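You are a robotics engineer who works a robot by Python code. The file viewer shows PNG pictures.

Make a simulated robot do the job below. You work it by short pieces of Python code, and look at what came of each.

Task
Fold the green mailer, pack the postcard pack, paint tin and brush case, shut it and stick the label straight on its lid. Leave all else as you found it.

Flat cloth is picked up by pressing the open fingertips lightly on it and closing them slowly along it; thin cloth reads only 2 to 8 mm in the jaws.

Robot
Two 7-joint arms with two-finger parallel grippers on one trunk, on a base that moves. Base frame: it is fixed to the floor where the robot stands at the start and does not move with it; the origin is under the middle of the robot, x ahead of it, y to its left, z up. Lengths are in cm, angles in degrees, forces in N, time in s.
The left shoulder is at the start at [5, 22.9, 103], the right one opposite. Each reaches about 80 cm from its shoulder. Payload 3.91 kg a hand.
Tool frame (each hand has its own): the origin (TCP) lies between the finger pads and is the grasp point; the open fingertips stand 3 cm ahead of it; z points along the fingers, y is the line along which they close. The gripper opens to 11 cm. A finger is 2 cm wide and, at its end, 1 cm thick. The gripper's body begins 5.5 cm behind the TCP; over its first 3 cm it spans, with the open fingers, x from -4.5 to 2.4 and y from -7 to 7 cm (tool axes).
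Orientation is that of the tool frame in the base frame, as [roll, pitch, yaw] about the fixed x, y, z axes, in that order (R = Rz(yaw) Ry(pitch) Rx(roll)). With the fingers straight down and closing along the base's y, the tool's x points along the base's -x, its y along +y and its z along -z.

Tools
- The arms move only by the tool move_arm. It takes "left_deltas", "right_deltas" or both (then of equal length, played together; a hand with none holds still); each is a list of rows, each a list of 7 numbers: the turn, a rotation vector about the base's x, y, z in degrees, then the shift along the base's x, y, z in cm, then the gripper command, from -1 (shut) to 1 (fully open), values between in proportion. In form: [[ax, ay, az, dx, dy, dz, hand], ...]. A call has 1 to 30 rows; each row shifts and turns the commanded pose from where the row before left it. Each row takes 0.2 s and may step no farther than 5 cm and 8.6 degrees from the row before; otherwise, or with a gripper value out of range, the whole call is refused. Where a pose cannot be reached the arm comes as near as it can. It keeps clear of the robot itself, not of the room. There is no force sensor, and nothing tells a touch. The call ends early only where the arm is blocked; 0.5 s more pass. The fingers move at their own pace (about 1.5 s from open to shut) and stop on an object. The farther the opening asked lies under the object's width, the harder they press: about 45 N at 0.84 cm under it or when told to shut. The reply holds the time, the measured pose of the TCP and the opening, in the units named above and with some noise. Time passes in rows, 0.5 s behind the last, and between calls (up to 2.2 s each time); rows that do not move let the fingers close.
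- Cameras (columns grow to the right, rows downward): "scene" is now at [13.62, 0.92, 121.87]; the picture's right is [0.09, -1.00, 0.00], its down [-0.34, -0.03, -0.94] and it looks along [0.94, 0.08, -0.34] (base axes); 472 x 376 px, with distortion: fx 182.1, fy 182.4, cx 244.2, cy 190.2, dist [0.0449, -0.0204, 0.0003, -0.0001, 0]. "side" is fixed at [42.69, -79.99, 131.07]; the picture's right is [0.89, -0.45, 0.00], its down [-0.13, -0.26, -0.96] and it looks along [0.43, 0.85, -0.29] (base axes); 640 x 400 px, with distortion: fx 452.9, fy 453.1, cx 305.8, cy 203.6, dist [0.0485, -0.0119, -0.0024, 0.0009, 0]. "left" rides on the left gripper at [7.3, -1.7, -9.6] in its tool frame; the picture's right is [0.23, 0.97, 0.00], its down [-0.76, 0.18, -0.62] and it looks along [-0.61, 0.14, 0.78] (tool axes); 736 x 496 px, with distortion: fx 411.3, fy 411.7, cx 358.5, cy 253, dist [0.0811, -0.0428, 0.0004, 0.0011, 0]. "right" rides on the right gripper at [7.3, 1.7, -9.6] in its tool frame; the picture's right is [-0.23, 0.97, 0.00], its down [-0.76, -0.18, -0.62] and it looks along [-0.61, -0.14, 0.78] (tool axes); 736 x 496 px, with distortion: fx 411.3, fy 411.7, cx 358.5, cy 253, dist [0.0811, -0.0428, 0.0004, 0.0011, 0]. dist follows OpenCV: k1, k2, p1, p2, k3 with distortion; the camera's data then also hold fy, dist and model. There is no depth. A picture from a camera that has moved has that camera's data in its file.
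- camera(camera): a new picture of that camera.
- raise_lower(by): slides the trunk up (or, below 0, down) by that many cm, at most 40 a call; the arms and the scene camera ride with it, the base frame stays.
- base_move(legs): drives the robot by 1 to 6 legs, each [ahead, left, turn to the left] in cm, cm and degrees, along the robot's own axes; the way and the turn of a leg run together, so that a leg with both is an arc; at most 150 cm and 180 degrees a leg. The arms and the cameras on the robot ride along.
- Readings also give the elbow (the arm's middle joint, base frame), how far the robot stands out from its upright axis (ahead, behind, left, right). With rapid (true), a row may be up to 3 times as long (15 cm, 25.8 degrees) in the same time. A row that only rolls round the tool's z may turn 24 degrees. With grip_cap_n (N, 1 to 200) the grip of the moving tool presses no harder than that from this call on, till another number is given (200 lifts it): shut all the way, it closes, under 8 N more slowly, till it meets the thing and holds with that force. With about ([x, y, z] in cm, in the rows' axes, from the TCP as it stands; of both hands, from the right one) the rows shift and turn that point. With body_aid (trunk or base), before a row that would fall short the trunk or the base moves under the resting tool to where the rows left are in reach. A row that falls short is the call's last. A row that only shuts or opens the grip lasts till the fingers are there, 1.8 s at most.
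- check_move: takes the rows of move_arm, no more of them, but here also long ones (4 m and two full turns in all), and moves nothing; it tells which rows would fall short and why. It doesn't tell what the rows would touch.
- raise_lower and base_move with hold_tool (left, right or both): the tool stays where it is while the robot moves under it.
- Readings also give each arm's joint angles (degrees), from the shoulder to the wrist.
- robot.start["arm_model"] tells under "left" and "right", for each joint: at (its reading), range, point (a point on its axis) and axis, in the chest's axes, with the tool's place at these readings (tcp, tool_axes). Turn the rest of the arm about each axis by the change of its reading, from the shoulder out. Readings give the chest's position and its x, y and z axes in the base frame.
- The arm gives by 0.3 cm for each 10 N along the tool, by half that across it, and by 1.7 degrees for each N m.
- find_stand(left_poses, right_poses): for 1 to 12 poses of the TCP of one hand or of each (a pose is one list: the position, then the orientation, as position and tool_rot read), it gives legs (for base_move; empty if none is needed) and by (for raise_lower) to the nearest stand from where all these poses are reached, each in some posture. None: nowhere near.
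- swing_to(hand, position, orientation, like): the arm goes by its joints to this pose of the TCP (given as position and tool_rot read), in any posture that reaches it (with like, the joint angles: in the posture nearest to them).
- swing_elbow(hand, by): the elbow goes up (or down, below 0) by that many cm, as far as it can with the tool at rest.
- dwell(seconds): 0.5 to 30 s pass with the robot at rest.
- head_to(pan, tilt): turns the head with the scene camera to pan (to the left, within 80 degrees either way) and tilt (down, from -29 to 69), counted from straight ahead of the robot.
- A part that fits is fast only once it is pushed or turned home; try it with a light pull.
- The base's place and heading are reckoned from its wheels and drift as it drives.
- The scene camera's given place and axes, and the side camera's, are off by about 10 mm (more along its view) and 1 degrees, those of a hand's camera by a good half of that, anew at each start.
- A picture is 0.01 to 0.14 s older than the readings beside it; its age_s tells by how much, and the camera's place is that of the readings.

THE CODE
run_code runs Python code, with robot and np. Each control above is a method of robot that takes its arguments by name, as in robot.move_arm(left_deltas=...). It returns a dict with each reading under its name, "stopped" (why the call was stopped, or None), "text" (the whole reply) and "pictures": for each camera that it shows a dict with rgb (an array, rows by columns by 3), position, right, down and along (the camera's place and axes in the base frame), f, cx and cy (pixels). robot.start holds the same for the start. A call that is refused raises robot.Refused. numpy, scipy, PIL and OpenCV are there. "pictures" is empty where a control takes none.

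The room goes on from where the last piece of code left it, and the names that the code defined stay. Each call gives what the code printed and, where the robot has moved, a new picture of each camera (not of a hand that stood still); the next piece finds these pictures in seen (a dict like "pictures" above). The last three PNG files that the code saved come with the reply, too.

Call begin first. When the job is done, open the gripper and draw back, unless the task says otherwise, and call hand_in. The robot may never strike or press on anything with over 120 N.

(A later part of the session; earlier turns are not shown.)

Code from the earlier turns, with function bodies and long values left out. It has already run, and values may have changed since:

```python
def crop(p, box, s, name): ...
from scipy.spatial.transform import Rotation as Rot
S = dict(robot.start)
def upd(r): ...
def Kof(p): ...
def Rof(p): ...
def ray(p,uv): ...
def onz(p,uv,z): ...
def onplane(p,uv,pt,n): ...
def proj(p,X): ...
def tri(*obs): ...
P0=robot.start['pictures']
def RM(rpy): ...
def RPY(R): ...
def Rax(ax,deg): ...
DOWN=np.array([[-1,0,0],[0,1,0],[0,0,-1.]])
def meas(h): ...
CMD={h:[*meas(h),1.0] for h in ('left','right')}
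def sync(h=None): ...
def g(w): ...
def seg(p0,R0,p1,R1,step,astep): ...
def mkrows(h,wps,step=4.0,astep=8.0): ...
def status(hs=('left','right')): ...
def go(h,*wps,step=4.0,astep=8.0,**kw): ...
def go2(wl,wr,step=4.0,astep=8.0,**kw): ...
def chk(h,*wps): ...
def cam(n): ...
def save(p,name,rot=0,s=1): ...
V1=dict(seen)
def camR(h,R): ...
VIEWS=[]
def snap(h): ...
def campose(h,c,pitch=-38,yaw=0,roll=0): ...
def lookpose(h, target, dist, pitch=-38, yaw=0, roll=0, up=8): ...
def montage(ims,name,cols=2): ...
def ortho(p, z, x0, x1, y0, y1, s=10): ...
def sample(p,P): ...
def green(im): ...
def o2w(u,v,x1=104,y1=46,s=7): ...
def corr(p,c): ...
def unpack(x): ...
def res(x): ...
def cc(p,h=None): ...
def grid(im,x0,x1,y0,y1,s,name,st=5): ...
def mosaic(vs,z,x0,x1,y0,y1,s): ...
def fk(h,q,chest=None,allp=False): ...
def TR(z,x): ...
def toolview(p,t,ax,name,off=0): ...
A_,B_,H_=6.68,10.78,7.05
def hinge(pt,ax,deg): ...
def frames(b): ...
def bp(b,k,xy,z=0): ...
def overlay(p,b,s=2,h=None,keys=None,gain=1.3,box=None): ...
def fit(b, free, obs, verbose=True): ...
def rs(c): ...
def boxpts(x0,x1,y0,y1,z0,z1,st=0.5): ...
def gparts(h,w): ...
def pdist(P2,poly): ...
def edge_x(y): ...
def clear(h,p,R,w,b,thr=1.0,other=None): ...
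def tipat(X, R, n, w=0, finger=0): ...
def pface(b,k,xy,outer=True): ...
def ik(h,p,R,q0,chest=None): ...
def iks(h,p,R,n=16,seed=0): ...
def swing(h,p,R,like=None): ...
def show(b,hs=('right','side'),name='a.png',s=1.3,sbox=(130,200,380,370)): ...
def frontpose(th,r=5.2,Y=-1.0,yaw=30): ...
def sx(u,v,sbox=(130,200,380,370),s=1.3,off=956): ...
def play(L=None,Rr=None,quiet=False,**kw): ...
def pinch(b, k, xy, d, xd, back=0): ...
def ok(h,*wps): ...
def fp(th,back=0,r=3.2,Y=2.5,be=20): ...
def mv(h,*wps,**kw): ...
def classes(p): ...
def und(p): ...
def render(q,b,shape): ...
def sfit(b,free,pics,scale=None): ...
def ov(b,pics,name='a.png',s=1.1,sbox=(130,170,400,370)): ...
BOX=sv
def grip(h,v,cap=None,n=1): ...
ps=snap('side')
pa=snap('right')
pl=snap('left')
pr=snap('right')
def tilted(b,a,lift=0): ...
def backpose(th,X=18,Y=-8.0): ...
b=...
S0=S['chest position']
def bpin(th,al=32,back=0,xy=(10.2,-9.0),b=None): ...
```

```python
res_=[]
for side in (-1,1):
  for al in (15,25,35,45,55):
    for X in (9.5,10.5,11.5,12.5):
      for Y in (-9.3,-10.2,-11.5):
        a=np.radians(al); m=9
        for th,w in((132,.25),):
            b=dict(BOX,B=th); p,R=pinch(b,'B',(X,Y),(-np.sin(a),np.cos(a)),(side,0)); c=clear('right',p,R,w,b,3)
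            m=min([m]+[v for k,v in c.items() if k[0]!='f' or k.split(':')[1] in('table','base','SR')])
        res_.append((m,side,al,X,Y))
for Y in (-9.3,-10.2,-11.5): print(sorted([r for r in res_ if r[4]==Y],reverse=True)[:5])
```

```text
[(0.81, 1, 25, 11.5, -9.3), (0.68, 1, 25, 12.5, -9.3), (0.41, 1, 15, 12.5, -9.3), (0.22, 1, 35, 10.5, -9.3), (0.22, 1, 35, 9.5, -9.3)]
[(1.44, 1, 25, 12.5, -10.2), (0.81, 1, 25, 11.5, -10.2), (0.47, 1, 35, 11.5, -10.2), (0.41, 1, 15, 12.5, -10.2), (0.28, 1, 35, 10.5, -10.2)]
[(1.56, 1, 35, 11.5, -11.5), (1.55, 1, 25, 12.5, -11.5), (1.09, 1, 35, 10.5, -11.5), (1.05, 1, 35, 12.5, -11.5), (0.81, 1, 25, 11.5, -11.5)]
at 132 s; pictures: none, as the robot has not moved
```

```python
mv('left',(CMD['left'][0]+[0,1,3],None),quiet=True)
r=upd(robot.base_move(legs=[[6,0,0]])); sync(); print(r['stopped'],S['robot x, y, heading'])
def backpose(th,X=19,Y=-8.6):
    b=dict(BOX,B=th); P,n=pface(b,'L',(X,Y)); f=np.clip((th-30)/60,0,1.1); yaw=np.radians(68+28*f); pit=np.radians(3+12*f)
    R=TR([np.cos(yaw)*np.cos(pit),np.sin(yaw)*np.cos(pit),-np.sin(pit)],[0,0,1]); return tipat(P,R,n),R,b
for th in (32,45,60,75,92):
    p,R,b=backpose(th); print(th,p,clear('right',p,R,0,b,1.5))
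p,R,b=backpose(32)
for a in (20,24,28): print(a,clear('right',p,R,0,tilted(BOX,a),3))
for x in iks('right',p,R)[:3]: print(x)
print(ok('right',(p-R[:,2]*11+[0,0,8],R),(p-R[:,2]*11,R),*[backpose(t)[:2] for t in (32,45,60,75,92)]))
```

```text
None [29.73, 14.21, 0.0]
32 [85.4   2.82 85.8 ] {'f+:L': 0.32, 'f+:wR': -0.07, 'f-:L': -0.08, 'f-:wR': -0.08, 'body:eBR': 0.45}
45 [84.03  2.79 88.14] {'f+:L': 0.47, 'f+:wR': -0.05, 'f-:L': -0.08, 'f-:wR': -0.06, 'body:eBR': 0.9, 'body:wR': 1.48}
60 [81.9   2.82 90.31] {'f+:L': 0.71, 'f+:wR': -0.07, 'f-:L': -0.06, 'f-:wR': -0.07, 'body:wR': 1.1}
75 [79.37  2.94 91.9 ] {'f+:L': 0.94, 'f+:wR': 0.41, 'f-:L': -0.07, 'f-:wR': -0.08, 'body:wR': 0.66}
92 [76.09  3.33 93.33] {'f+:L': 1.04, 'f+:wR': 1.17, 'f-:L': -0.0, 'f-:wR': 0.04, 'body:wR': 0.34}
20 {'f+:L': 2.16, 'f+:wR': 1.21, 'f-:L': 1.76, 'f-:eBR': 2.15, 'f-:wR': 0.88, 'body:table': 1.56, 'body:eBR': -0.05, 'body:SR': 2.44, 'body:tR': 2.52, 'body:iR': 1.8, 'body:wR': 1.91}
24 {'f+:wR': 2.8, 'f-:eBR': 2.74, 'f-:wR': 2.43, 'body:table': 1.56, 'body:eBR': 0.04, 'body:SR': 2.76, 'body:tR': 2.82, 'body:iR': 2.15, 'body:wR': 2.59}
28 {'body:table': 1.56, 'body:eBR': 0.03, 'body:iR': 2.46}
(58, array([  41.,   37.,  -62.,   66.,  -18.,   45., -114.]), array([ 53., -26.,  98.]))
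(54, array([  32.,   31.,  -42.,   66.,  -41.,   50., -102.]), array([ 51., -23.,  94.]))
(48, array([  50.,   39.,  -79.,   66.,    0.,   44., -124.]), array([ 54., -26., 101.]))
True
at 134 s; pictures: scene, right, left, side
```

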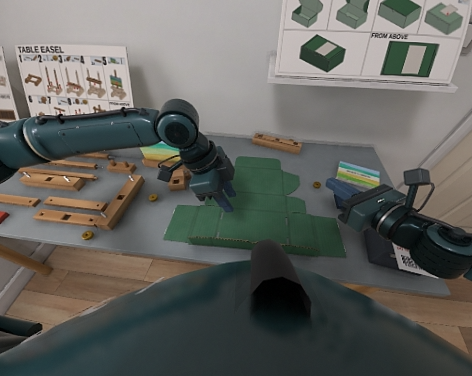

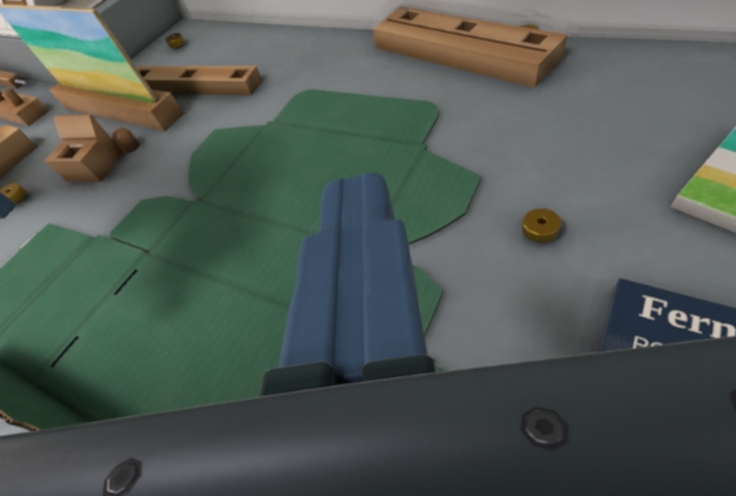

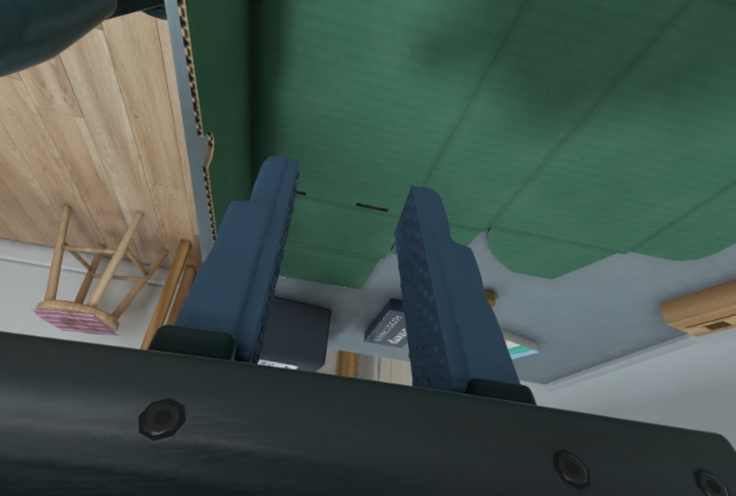

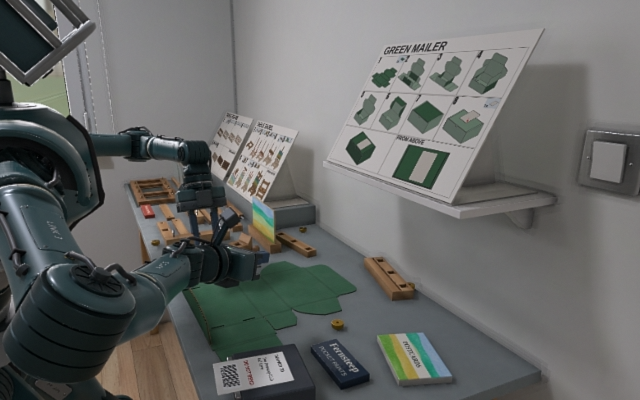

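```python
a=cc(VIEWS[1]); b_=cc(V1['right'],'right'); c=cc(P0['right'],'right'); sd=cc(P0['side'],'side')
print('label far L',tri((a,(380,238)),(b_,(354,88))), 'far R',tri((a,(486,258)),(b_,(282,91))))
print('label near L',tri((c,(409,309)),(sd,(212.6,363))),'near R',tri((c,(313,313)),(sd,(217.4,394))))
print('disp far L',tri((a,(360,197)),(b_,(374,110))),'far R',tri((a,(519,225)),(b_,(268,114))))
print('tin',tri((a,(290,63)),(b_,(429,171))),tri((a,(436,69)),(b_,(343,185))),tri((a,(433,134)),(b_,(337,148))))
print('knob',tri((a,(228,20)),(b_,(469,185))))
montage([a['rgb'],b_['rgb'],VIEWS[3]['rgb'],c['rgb']],'a.png')
```

```text
label far L (array([ 69.14, -19.94,  86.8 ]), [0.0, 0.0]) far R (array([ 67.7 , -27.8 ,  86.86]), [0.02, 0.02])
label near L (array([ 58.01, -17.58,  87.32]), [0.14, 0.14]) near R (array([ 56.62, -25.16,  87.42]), [0.11, 0.11])
disp far L (array([ 72.32, -18.36,  85.8 ]), [0.08, 0.08]) far R (array([ 70.23, -30.7 ,  85.41]), [0.04, 0.04])
tin (array([ 84.58, -12.35,  80.4 ]), [0.17, 0.17]) (array([ 85.76, -25.72,  76.94]), [0.11, 0.11]) (array([ 79.11, -25.08,  78.35]), [0.3, 0.3])
knob (array([87.86, -7.06, 80.88]), [0.13, 0.13])
at 134 s; pictures: a.png
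```

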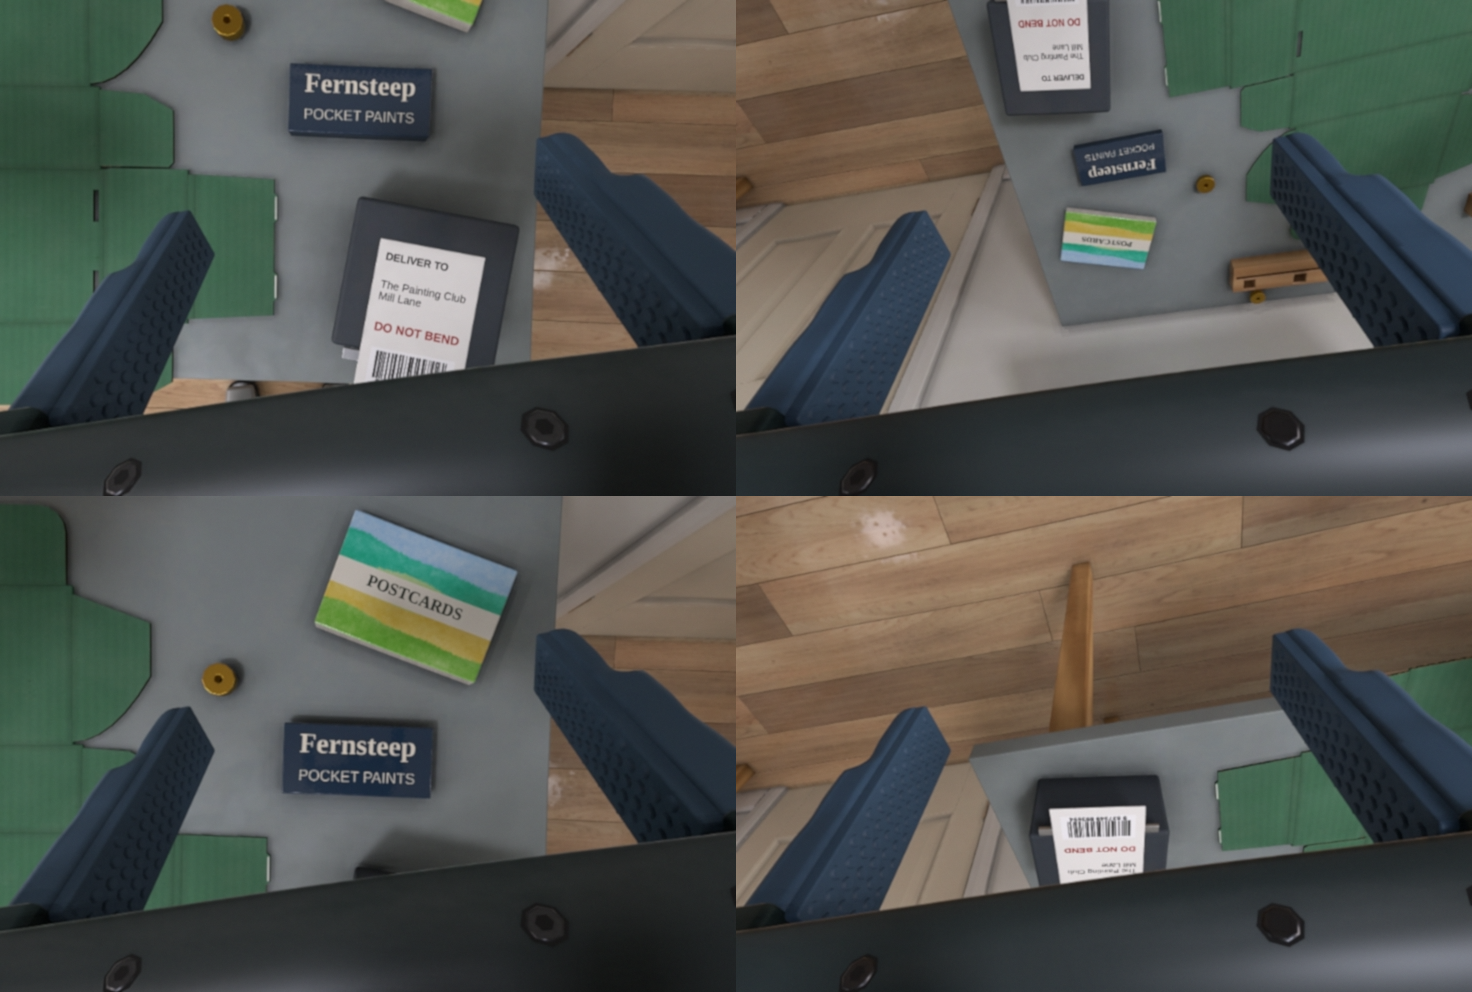

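```python
OBS={'disp':(56.5,72.6,-31.5,-16.3,87.4),'tin':(78.3,84.8,-24.5,-12.3,82.3),'cards':(88,101.5,-31,-14.5,81.9),'knob':(86.2,89.4,-8.8,-5.6,81.6),'block':(77.3,88.2,38.3,44.6,86.8),'paint':(91,95.8,37.8,60,97),'rail2':(97.8,102.8,29.3,52,82.6),'easel':(62,87,54,62,86.5),'knob2':(74,79,47,52,81.6)}
def obsd(W,thr,tag,out,rad=0):
    for k,(x0,x1,y0,y1,z1) in OBS.items():
        d=np.linalg.norm(np.maximum(0,np.c_[x0-W[:,0],W[:,0]-x1,y0-W[:,1],W[:,1]-y1,W[:,2]-z1]),axis=1).min()-rad
        if d<thr: out[tag+':'+k]=round(float(d),2)
    d=np.linalg.norm(np.maximum(0,np.c_[92.5-W[:,0],W[:,1]-15.5,-32-W[:,1],109-W[:,2]]),axis=1).min()-rad
    if d<thr+1: out[tag+':shelf']=round(float(d),2)
def clr(h,p,R,w,b,thr=1.0,other=None,arm=True):
    out=clear(h,p,R,w,b,thr,other)
    for k,P in gparts(h,w).items(): obsd(P@R.T+np.array(p),thr,k,out)
    if arm:
        q,e=ik(h,np.array(p,float),R,np.array(S[h+'_joint angles'])); pts=fk(h,q,allp=True)[2]; W=np.linspace(pts[3],pts[5],12); obsd(W,thr+1,'arm',out,4.5)
        if e>0.5: out['ik']=round(e,1)
    return out
pl=snap('left');pr=snap('right');ps=snap('side')
BOX=sfit(BOX,['x','y','yaw','F'],[pl,pr])
def fp2(b,back=0,r=3.2,Y=2.5,be=20): return pinch(b,'F',(-A_-r,Y),(np.cos(np.radians(be)),-np.sin(np.radians(be))),(0,1),back)
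BOX['F']=87
mv('left',fp(87,7),quiet=True); mv('left',fp(87),step=2,quiet=True); grip('left',-1,40,2)
mv('left',*[fp(t) for t in (95,103,111,119,126,131.5)],quiet=True); mv('left',*[fp(t) for t in (122,114,106,98,90)],quiet=True)
BOX['F']=90
mv('left',*[fp2(tilted(BOX,a)) for a in (5,10,15,20,25,30)],astep=4)
pr=snap('right');ps=snap('side'); b=sfit(tilted(BOX,22),['pitch','z','B','L'],[pr,ps]); ov(b,[pr,ps])
```

```text
{'x': 68.37, 'y': 14.47, 'yaw': 0.01, 'F': 87.54} cost 2.7
left width 0.27
left pos [58.73 18.   85.64] rpy [148.6  17.3  80. ] w 0.27 err [0.01 0.   0.2 ] [-0.04  0.17  0.25] J [61.5, 34.6, -106.3, 139.3, 15.8, -78.5, 17.6] elb [58.14, 53.27, 103.19]
{'pitch': 0.62, 'z': 80.98, 'B': 1.05, 'L': -1.41} cost 9.2
at 145 s; pictures: scene, left, side, a.png
```

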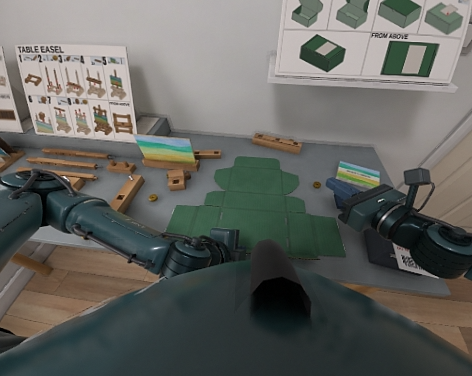

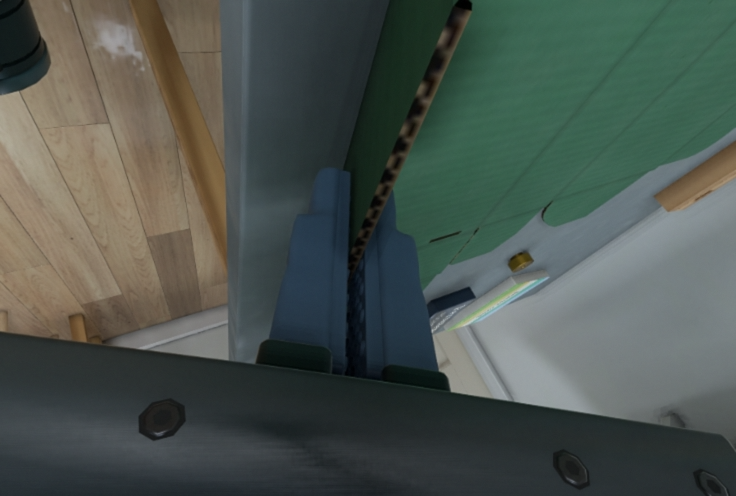

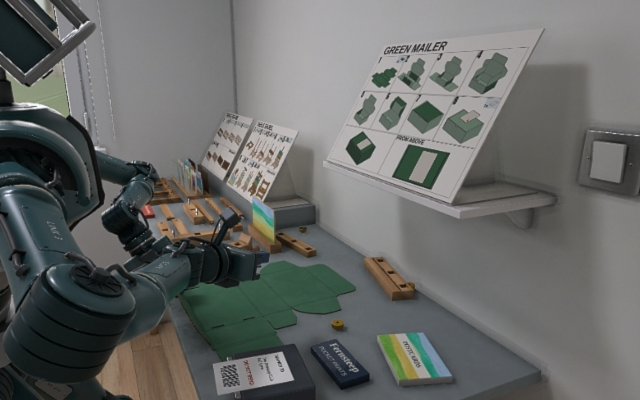

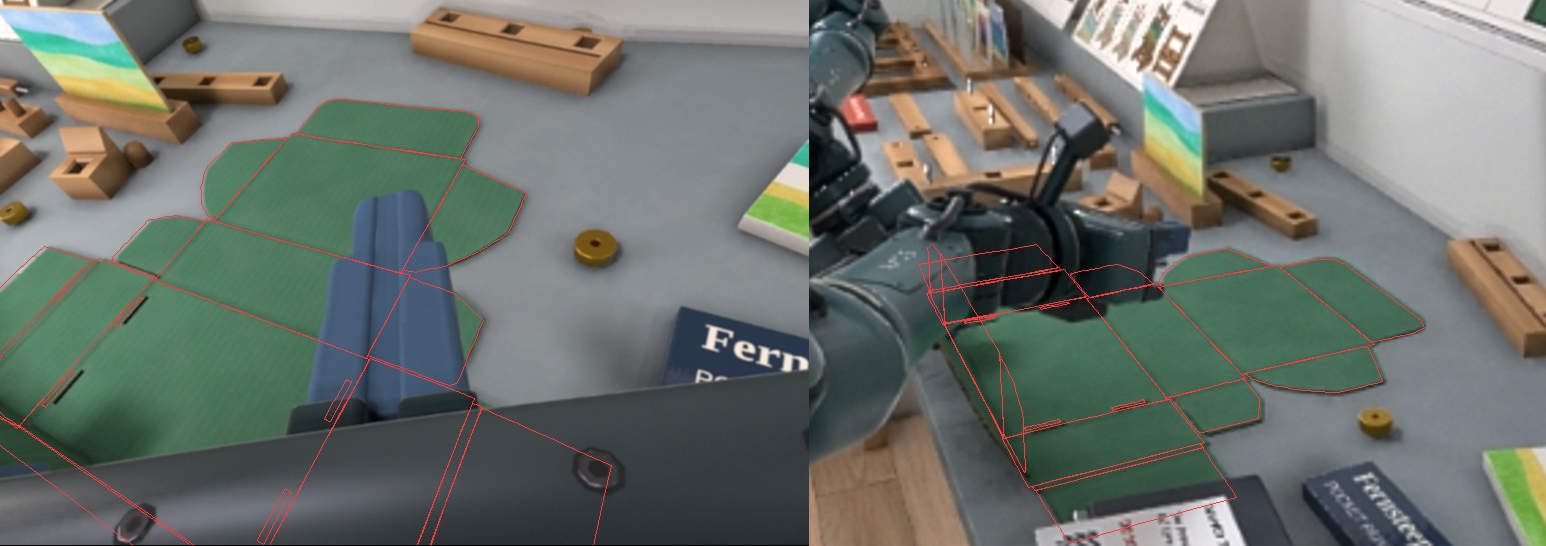

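```python
def lifted(a,dx,dy,dz):
    p,R=fp2(tilted(BOX,a)); return p+[dx,dy,dz],R
mv('left',lifted(22,0,0,1),lifted(20,1,-0.5,6),lifted(20,3,-2,12),step=1.5,astep=4)
pr=snap('right');ps=snap('side'); b=sfit(dict(BOX,x=BOX['x']+3,y=BOX['y']-2,z=91,pitch=10,F=70),['x','y','z','pitch','B','L','F'],[pr,ps]); ov(b,[pr,ps])
```

```text
left pos [62.61 16.07 98.1 ] rpy [159.   18.6  83.2] w 0.27 err [-0.05  0.07  0.22] [0.17 0.14 0.23] J [80.1, 31.5, -86.1, 136.5, 59.8, -80.4, 11.8] elb [61.99, 51.98, 112.34]
{'x': 70.7, 'y': 12.73, 'z': 90.63, 'pitch': 13.53, 'B': -6.09, 'L': 1.83, 'F': 71.7} cost 7.9
at 148 s; pictures: scene, left, side, a.png
```

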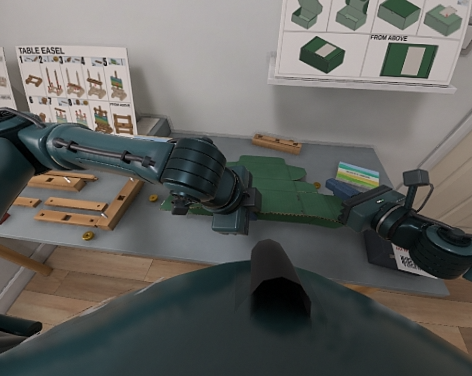

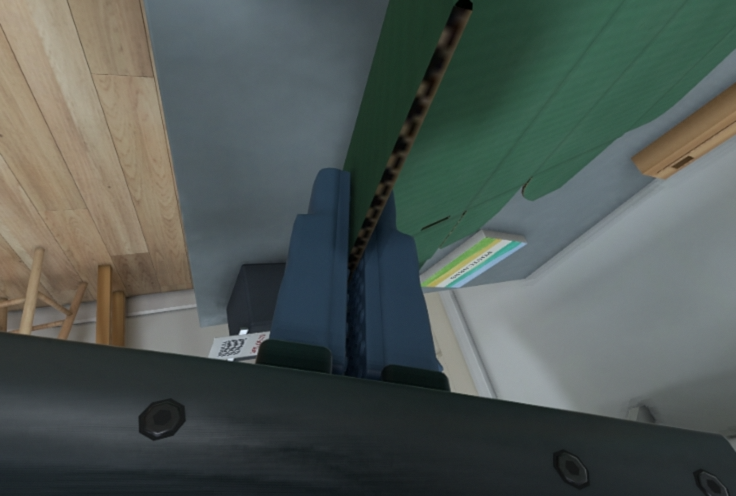

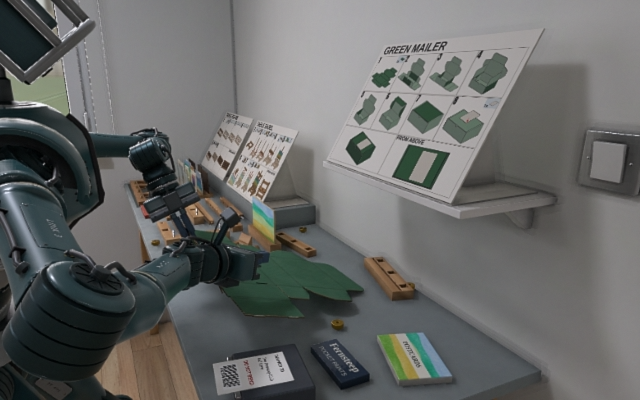

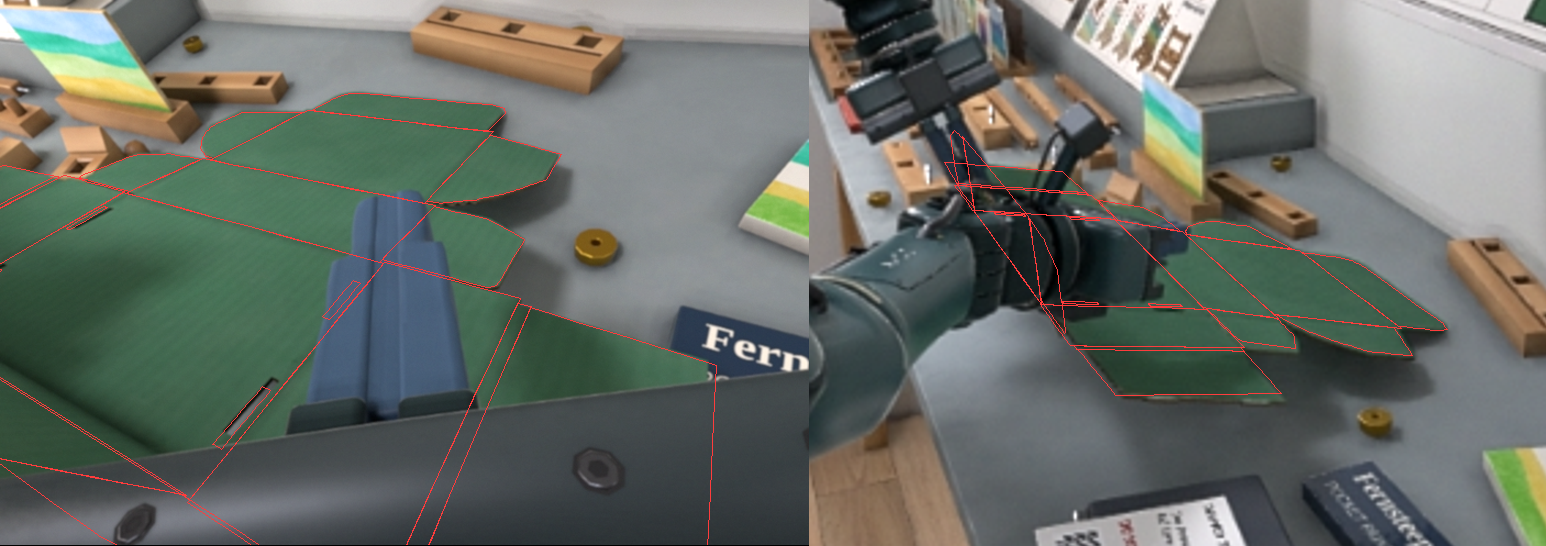

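```python
BL=dict(b)
def path_clr(h,wps,b,thr=1.0,other=None,step=2.0):
    p,R,gr=CMD[h]; worst={}
    for j,w in enumerate(wps):
        p1=p if w[0] is None else np.array(w[0],float); R1=R if w[1] is None else w[1]
        if len(w)>2 and w[2] is not None: gr=w[2]
        rv,d,n=seg(p,R,p1,R1,step,12)
        for i in range(1,n+1):
            c=clr(h,p+d*i/n,Rot.from_rotvec(rv*i/n,degrees=True).as_matrix()@R,(gr+1)*5.5,b,thr,other,arm=(i==n))
            for k,v in c.items():
                if k not in worst or v<worst[k][0]: worst[k]=(v,j)
        p,R=p1,R1
    print(h,worst); return worst
def dirR(yaw,pit,x=(0,0,1)):
    yaw,pit=np.radians([yaw,pit]); return TR([np.cos(yaw)*np.cos(pit),np.sin(yaw)*np.cos(pit),-np.sin(pit)],x)
def tip(P,R): return np.array(P,float)-3*R[:,2],R
print(bp(BL,'wR',[(18.5,-15.3),(19.5,-15.88),(23.9,-15.88),(15.3,-12.6)]))
Ru=dirR(72,20)
wps=[([76,-9,101],None),tip([87,-6,96],Ru),tip([87,-6,86],Ru),tip([87.5,-4,83.4],Ru),tip([88.6,0.3,82.7],Ru)]
path_clr('right',wps,BL,1.5,other=(*meas('left'),0)); print(ok('right',*wps))
```

```text
[[88.39 -2.56 85.24]
 [89.34 -3.14 84.94]
 [93.53 -3.14 83.59]
 [85.34  0.14 86.22]]
right {'body:eFR': (0.48, 0), 'hands': (17.1, 0), 'body:tin': (0.0, 3), 'f+:wR': (-0.06, 4), 'f-:wR': (0.39, 4), 'f+:knob': (1.09, 3), 'f-:knob': (1.21, 3), 'body:cards': (0.82, 3), 'arm:disp': (2.13, 4), 'body:table': (1.45, 4), 'body:eBR': (0.73, 4), 'body:knob': (0.64, 4)}
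True
at 148 s; pictures: scene, side
```

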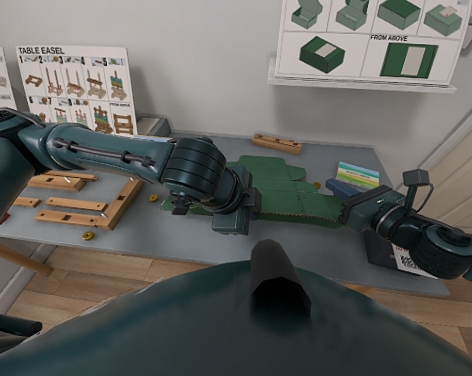

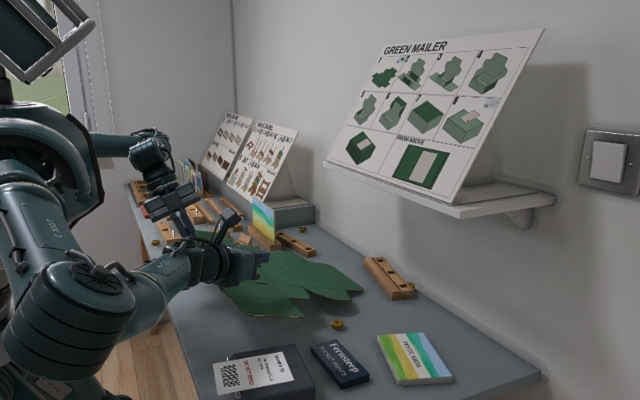

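```python
Ru=dirR(74,30)
wps=[([73,-6,101],None),([78,-10,101],None),tip([87.5,-5.5,96],Ru),tip([87.5,-5.5,87],Ru),tip([88,-4.2,83.5],Ru),tip([88.7,-2.2,82.9],Ru),tip([89,-0.6,82.7],Ru)]
w=path_clr('right',wps,BL,1.3,other=(*meas('left'),0))
assert all(v[0]>0.4 for k,v in w.items() if 'wR' not in k)
mv('right',*wps[:4],quiet=True); mv('right',*wps[4:],step=1.2)
pr=snap('right');ps=snap('side'); ov(BL,[pr,ps])
```

```text
right {'body:eFR': (0.1, 0), 'hands': (16.4, 0), 'f+:wR': (-0.08, 6), 'f-:wR': (-0.03, 6), 'f+:knob': (1.16, 4)}
Traceback (most recent call last):
  File "code46", line 5, in <module>
    assert all(v[0]>0.4 for k,v in w.items() if 'wR' not in k)
           ~~~^^^^^^^^^^^^^^^^^^^^^^^^^^^^^^^^^^^^^^^^^^^^^^^^
AssertionError
at 148 s; pictures: none, as the robot has not moved
```

```python
print(clr('right',*meas('right'),0,BL,3))
wps=[([71,-9,101],None),([76,-12,103],None)]+wps[2:]
w=path_clr('right',wps,BL,1.3,other=(*meas('left'),0))
assert all(v[0]>0.4 for k,v in w.items() if 'wR' not in k and 'eFR' not in k)
mv('right',*wps[:4],quiet=True); mv('right',*wps[4:],step=1.2)
pr=snap('right');ps=snap('side'); ov(BL,[pr,ps])
```

```text
{'f-:eFR': 2.25, 'body:eFR': -0.06}
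right {'body:eFR': (0.81, 0), 'hands': (17.3, 0), 'f+:wR': (-0.08, 6), 'f-:wR': (-0.03, 6), 'f+:knob': (1.16, 4)}
right pos [88.28 -3.08 84.33] rpy [179.6 -60.   74.3] w 0.0 err [-0.    0.02  0.13] [-0.05 -0.19 -0.05] J [76.1, 37.8, -115.3, 58.8, -1.0, 44.4, -110.4] elb [59.43, -25.74, 110.6]
at 155 s; pictures: scene, right, side, a.png
```

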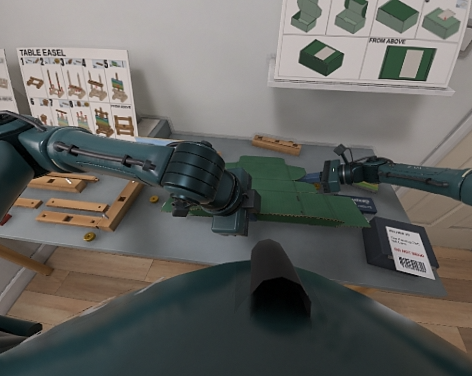

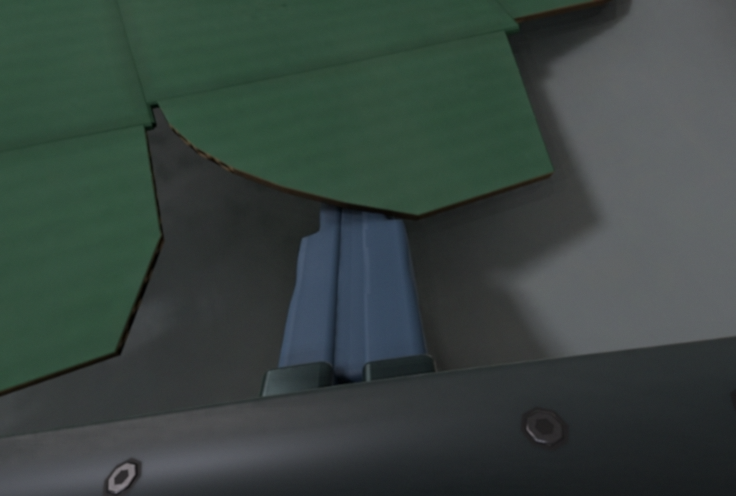

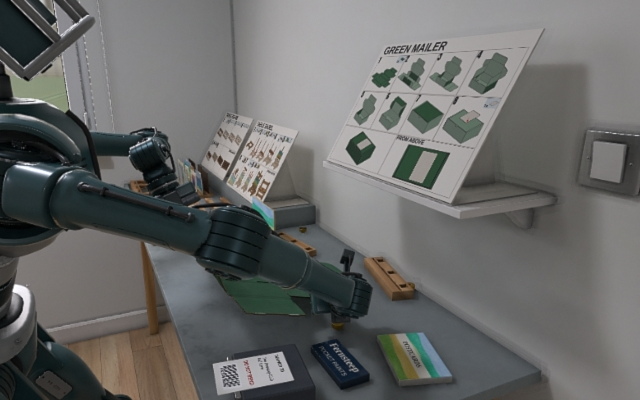

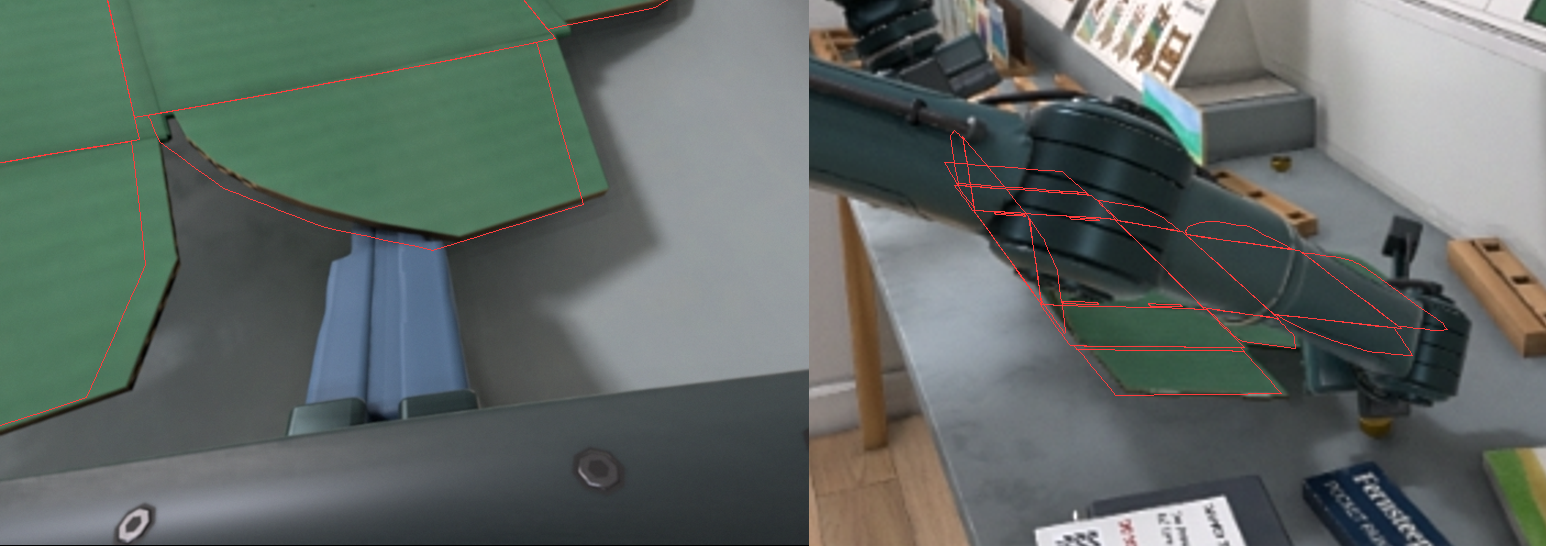

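```python
R2=dirR(78,15); R3=dirR(80,4)
mv('right',tip([89.3,1.0,84.8],dirR(76,22)),tip([89.8,3,86.5],R2),tip([90.3,4.3,87.6],R3),step=1.0,astep=5)
wl=[lifted(20,3,-2,12-3*i) if i<1 else lifted(19,3-i*0.75,-2+i*0.5,12-3*i) for i in range(1,5)]
wr=[tip([90.3-0.8*i,4.3+0.5*i,87.6],R3) for i in range(1,5)]
assert ok('left',*wl) and ok('right',*wr)
for a,b in zip(wl,wr):
    L=mkrows('left',[a],1.2)[0]; d=(b[0]-CMD['right'][0])/len(L); play(L,[[0,0,0,*d,-1]]*len(L),quiet=True)
status()
pr=snap('right');ps=snap('side'); b=sfit(dict(tilted(BOX,17)),['x','y','z','pitch','B','L'],[pr,ps]); ov(b,[pr,ps])
```

```text
right pos [89.77  1.29 87.8 ] rpy [178.8 -85.9  80.8] w 0.0 err [-0.01 -0.06 -0.01] [-0.11 -0.07 -0.4 ] J [63.7, 26.1, -98.6, 35.5, 9.8, 69.9, -121.5] elb [60.63, -20.11, 104.61]
left pos [59.69 18.06 86.35] rpy [158.9  20.6  82.9] w 0.26 err [-0.07  0.06  0.43] [-1.83 -0.7  -0.03] J [63.3, 37.9, -100.0, 136.3, 32.5, -70.3, 12.3] elb [57.47, 54.94, 105.22]
right pos [86.48  3.45 87.94] rpy [179.4 -85.9  80.4] w 0.0 err [-0.1   0.1   0.13] [-0.11 -0.02 -0.2 ] J [64.1, 33.7, -99.3, 54.8, 11.0, 58.8, -124.9] elb [58.74, -23.95, 105.22]
{'x': 68.03, 'y': 15.12, 'z': 83.33, 'pitch': -18.96, 'B': 0.43, 'L': 5.61} cost 12.3
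at 161 s; pictures: scene, right, left, side, a.png
```

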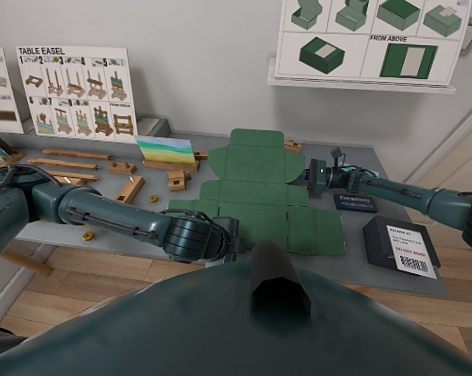

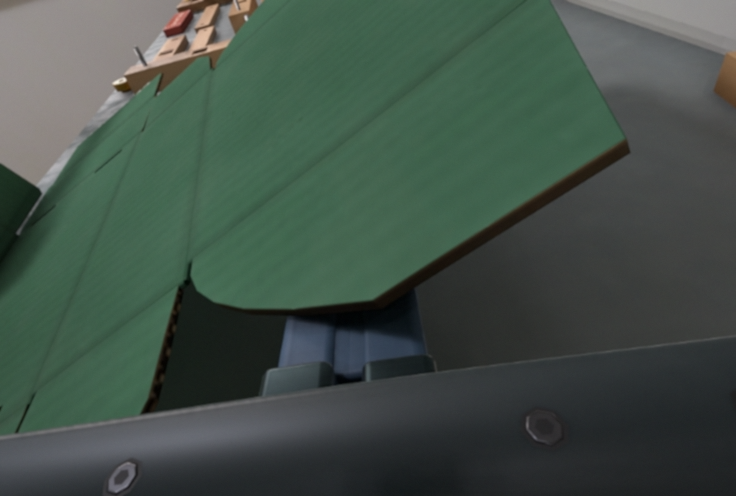

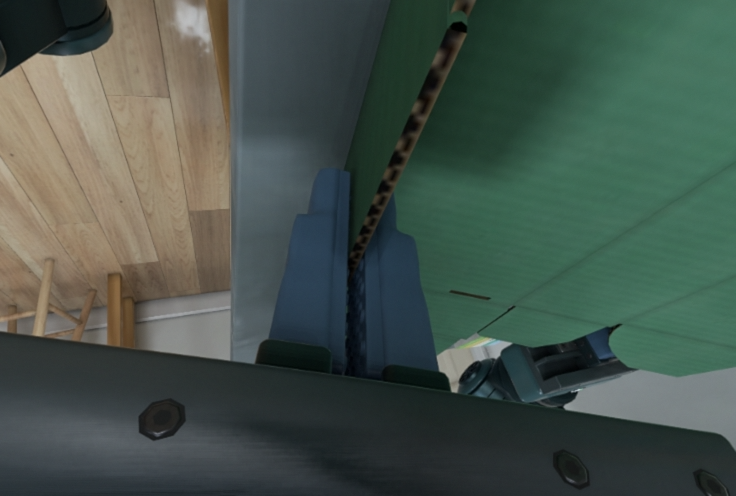

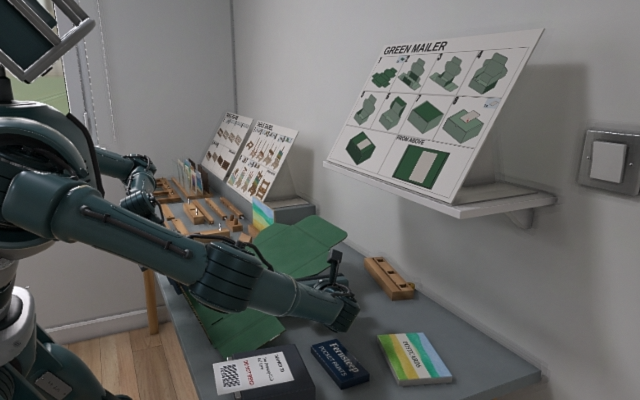

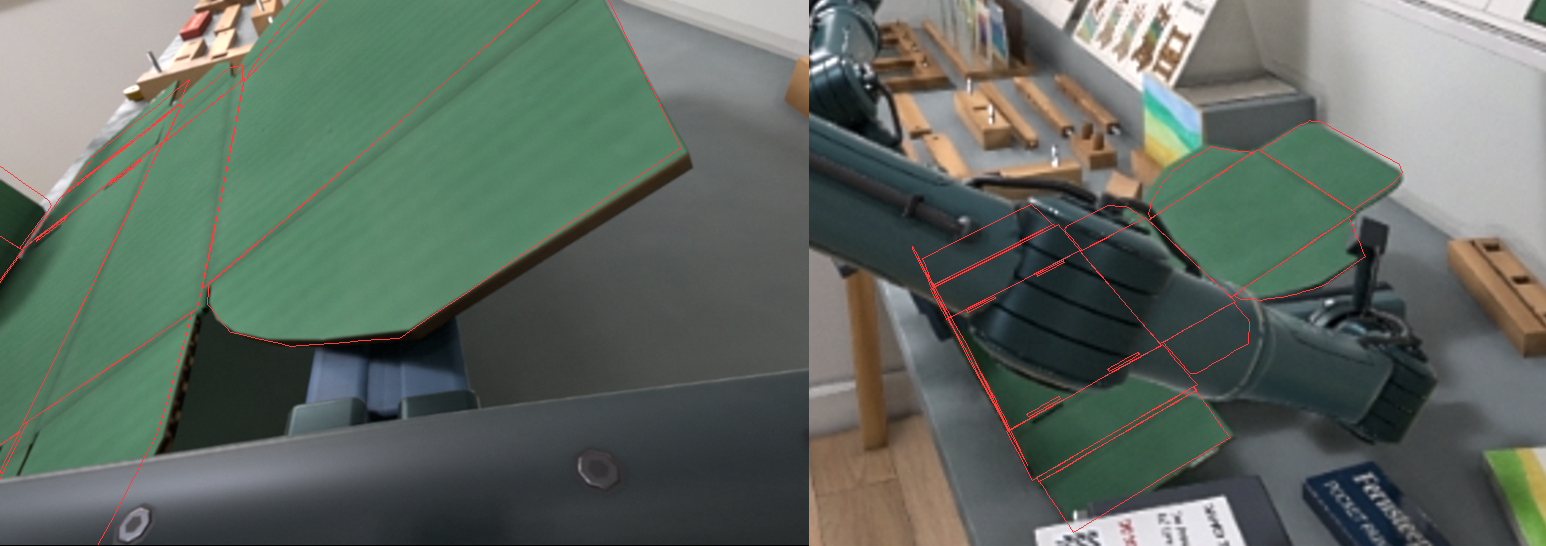

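```python
grip('left',g(3.0)); p,R=CMD['left'][:2]
mv('left',(p-R[:,2]*7+[0,0,1],R),step=2)
RD=Rax('y',-8)@DOWN
print(RD[:,2])
mv('left',([62,19,100],Rax('z',-40)@RD),([67.5,11.5,97],RD,g(7)))
pl=snap('left');pr=snap('right');ps=snap('side'); b=sfit(dict(tilted(BOX,17)),['x','y','z','yaw','pitch','roll','B','L'],[pl,pr,ps]); ov(b,[pl,ps])
```

```text
left width 2.95
left hand would fall short: row 1 (row 1: joint 4 at its end (1 is at the shoulder); short by 2.7 cm and 0.0 degrees; the last pose is in reach with the trunk moved by 5.0 cm; with body_aid the robot looks for a place from which the rows are in reach)
Traceback (most recent call last):
  File "code49", line 3, in <module>
    mv('left',(p-R[:,2]*7+[0,0,1],R),step=2)
    ~~^^^^^^^^^^^^^^^^^^^^^^^^^^^^^^^^^^^^^^
  File "code33", line 3, in mv
    if not ok(h,*wps): raise RuntimeError('not in reach, nothing moved')
                       ^^^^^^^^^^^^^^^^^^^^^^^^^^^^^^^^^^^^^^^^^^^^^^^^^
RuntimeError: not in reach, nothing moved
at 162 s; pictures: scene, left, side
```

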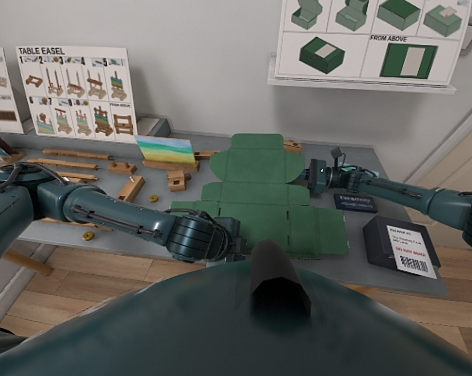

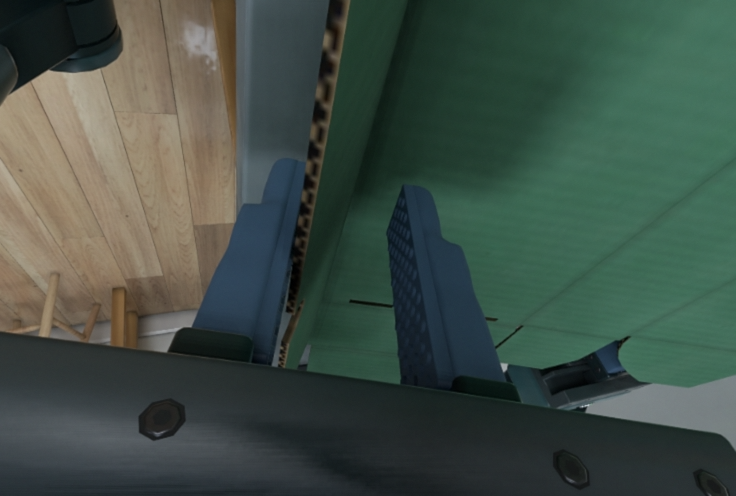

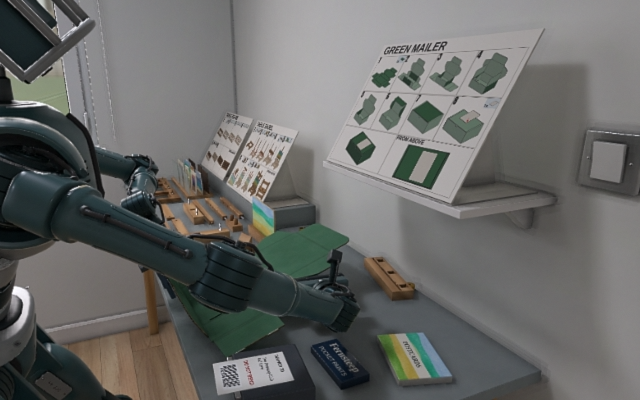

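```python
p,R=CMD['left'][:2]
Rv=TR([0.25,-0.15,-0.95],[0,1,0])
mv('left',(p+[-1.2,-2,3],R),(p+[-2.0,-5,6.5],Rv),step=1.5)
RD=Rax('y',-8)@DOWN
mv('left',([63,12,98],Rax('z',-45)@RD),([67.5,11.5,97],RD,g(7)))
pl=snap('left');pr=snap('right');ps=snap('side'); b=sfit(dict(tilted(BOX,17)),['x','y','z','yaw','pitch','roll','B','L'],[pl,pr,ps]); ov(b,[pl,ps])
```

```text
left pos [57.61 13.01 92.74] rpy [165.1   8.4  87.7] w 2.95 err [-0.15  0.01  0.32] [-0.01  0.01 -0.08] J [72.0, 15.4, -91.1, 131.9, 56.0, -95.3, 22.5] elb [63.73, 43.74, 107.49]
left pos [67.22 11.51 97.28] rpy [ 179.9    8.2 -179.6] w 6.97 err [-0.28  0.01  0.28] [ 0.1  -0.2   0.41] J [77.8, 10.5, -80.3, 107.4, 72.3, -101.3, 93.6] elb [65.03, 41.17, 110.91]
{'x': 67.38, 'y': 13.9, 'z': 83.09, 'yaw': 6.39, 'pitch': -19.45, 'roll': -4.37, 'B': -10.69, 'L': 8.99} cost 14.4
at 166 s; pictures: scene, left, side, a.png
```

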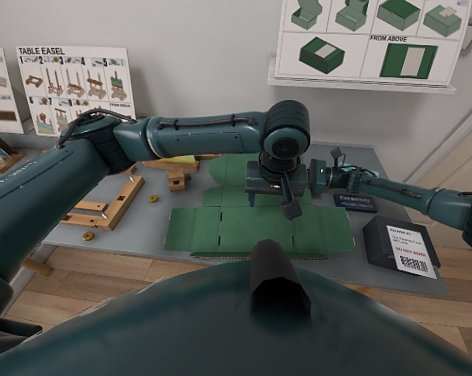

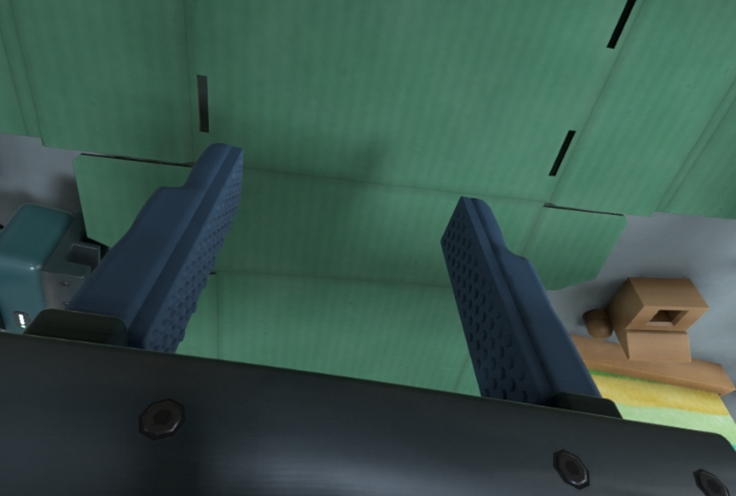

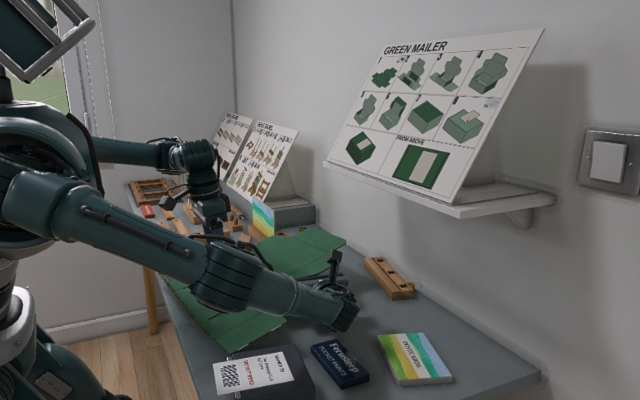

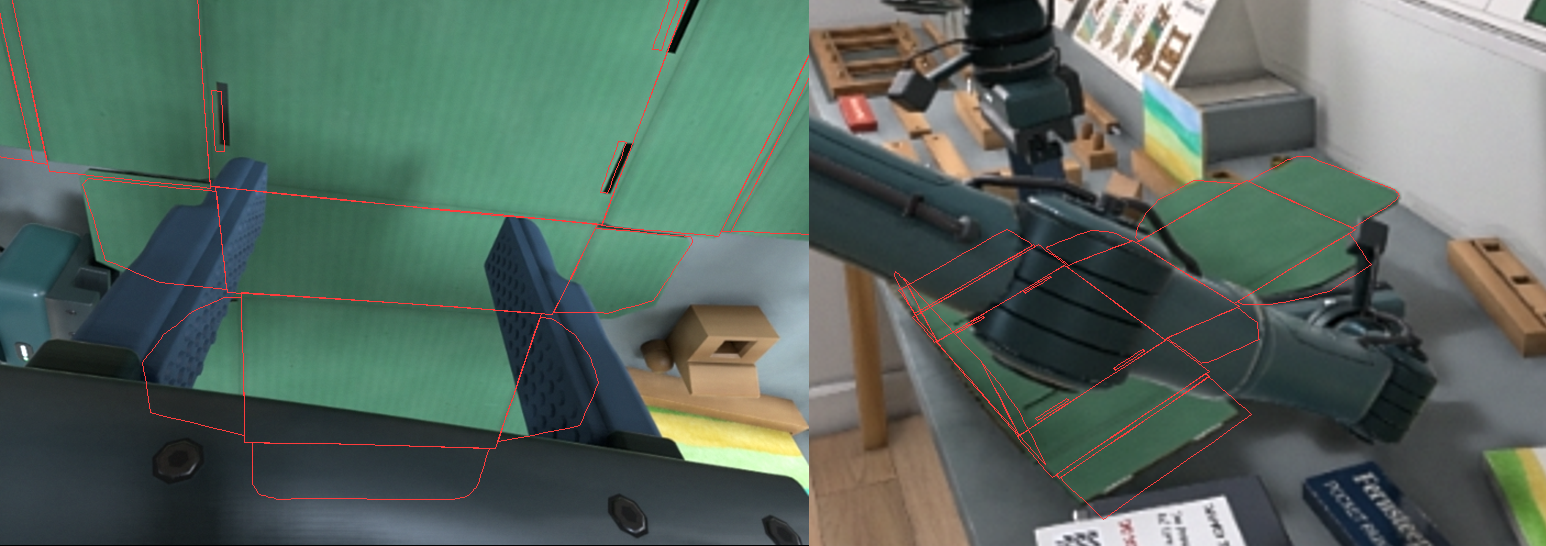

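```python
b=fit(tilted(BOX,17),['x','y','z','yaw','pitch','roll'],[(pl,'base',(3.5,-10.22),(202.5,103)),(pl,'base',(3.5,10.22),(562,153)),(pl,'base',(-2.13,10.22),(611,47)),(pl,'base',(6.85,-10.6),(191,164.5)),(pl,'base',(6.85,10.6),(546,205)),(pl,'base',(2.13,-10.22),(202,76)),(pl,'base',(4.87,-10.22),(205,132))])
print(bp(b,'base',[(-A_,-10),(-A_,10),(0,-3),(0,0)]))
```

```text
{'x': 66.87, 'y': 14.42, 'z': 83.62, 'yaw': 4.24, 'pitch': -15.73, 'roll': -6.26} res [-0.86  0.52  0.82  0.35 -0.52  0.34  5.42  2.   -0.65  0.18 -1.48 -2.03 -2.35 -1.03]
[[60.9   4.01 82.86]
 [60.02 23.88 80.76]
 [67.   11.44 83.93]
 [66.87 14.42 83.62]]
at 166 s; pictures: none, as the robot has not moved
```

```python
pD=tipat([68.0,11.5,80.2],RD,[0,0,1],7)
mv('left',(pD+[0,0,6],RD),quiet=True); mv('left',(pD+[0,0,0.5],RD),step=0.7,quiet=True); mv('left',(pD+[0,0,-0.3],RD),step=0.4)
pl=snap('left');pr=snap('right');ps=snap('side'); b=sfit(dict(BOX,x=67.2,y=14.4,yaw=5,B=30,L=8),['x','y','yaw','B','L'],[pl,pr,ps]); ov(b,[pl,pr])
```

```text
left pos [68.03 11.54 83.71] rpy [179.9   8.5 179.9] w 6.97 err [-0.1   0.04  0.69] [ 0.1  -0.5  -0.09] J [66.1, 11.1, -92.0, 99.5, 57.3, -87.5, 89.4] elb [63.03, 41.57, 104.44]
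{'x': 67.07, 'y': 14.69, 'yaw': 4.86, 'B': 32.76, 'L': 13.18} cost 16.5
at 170 s; pictures: scene, left, side, a.png
```

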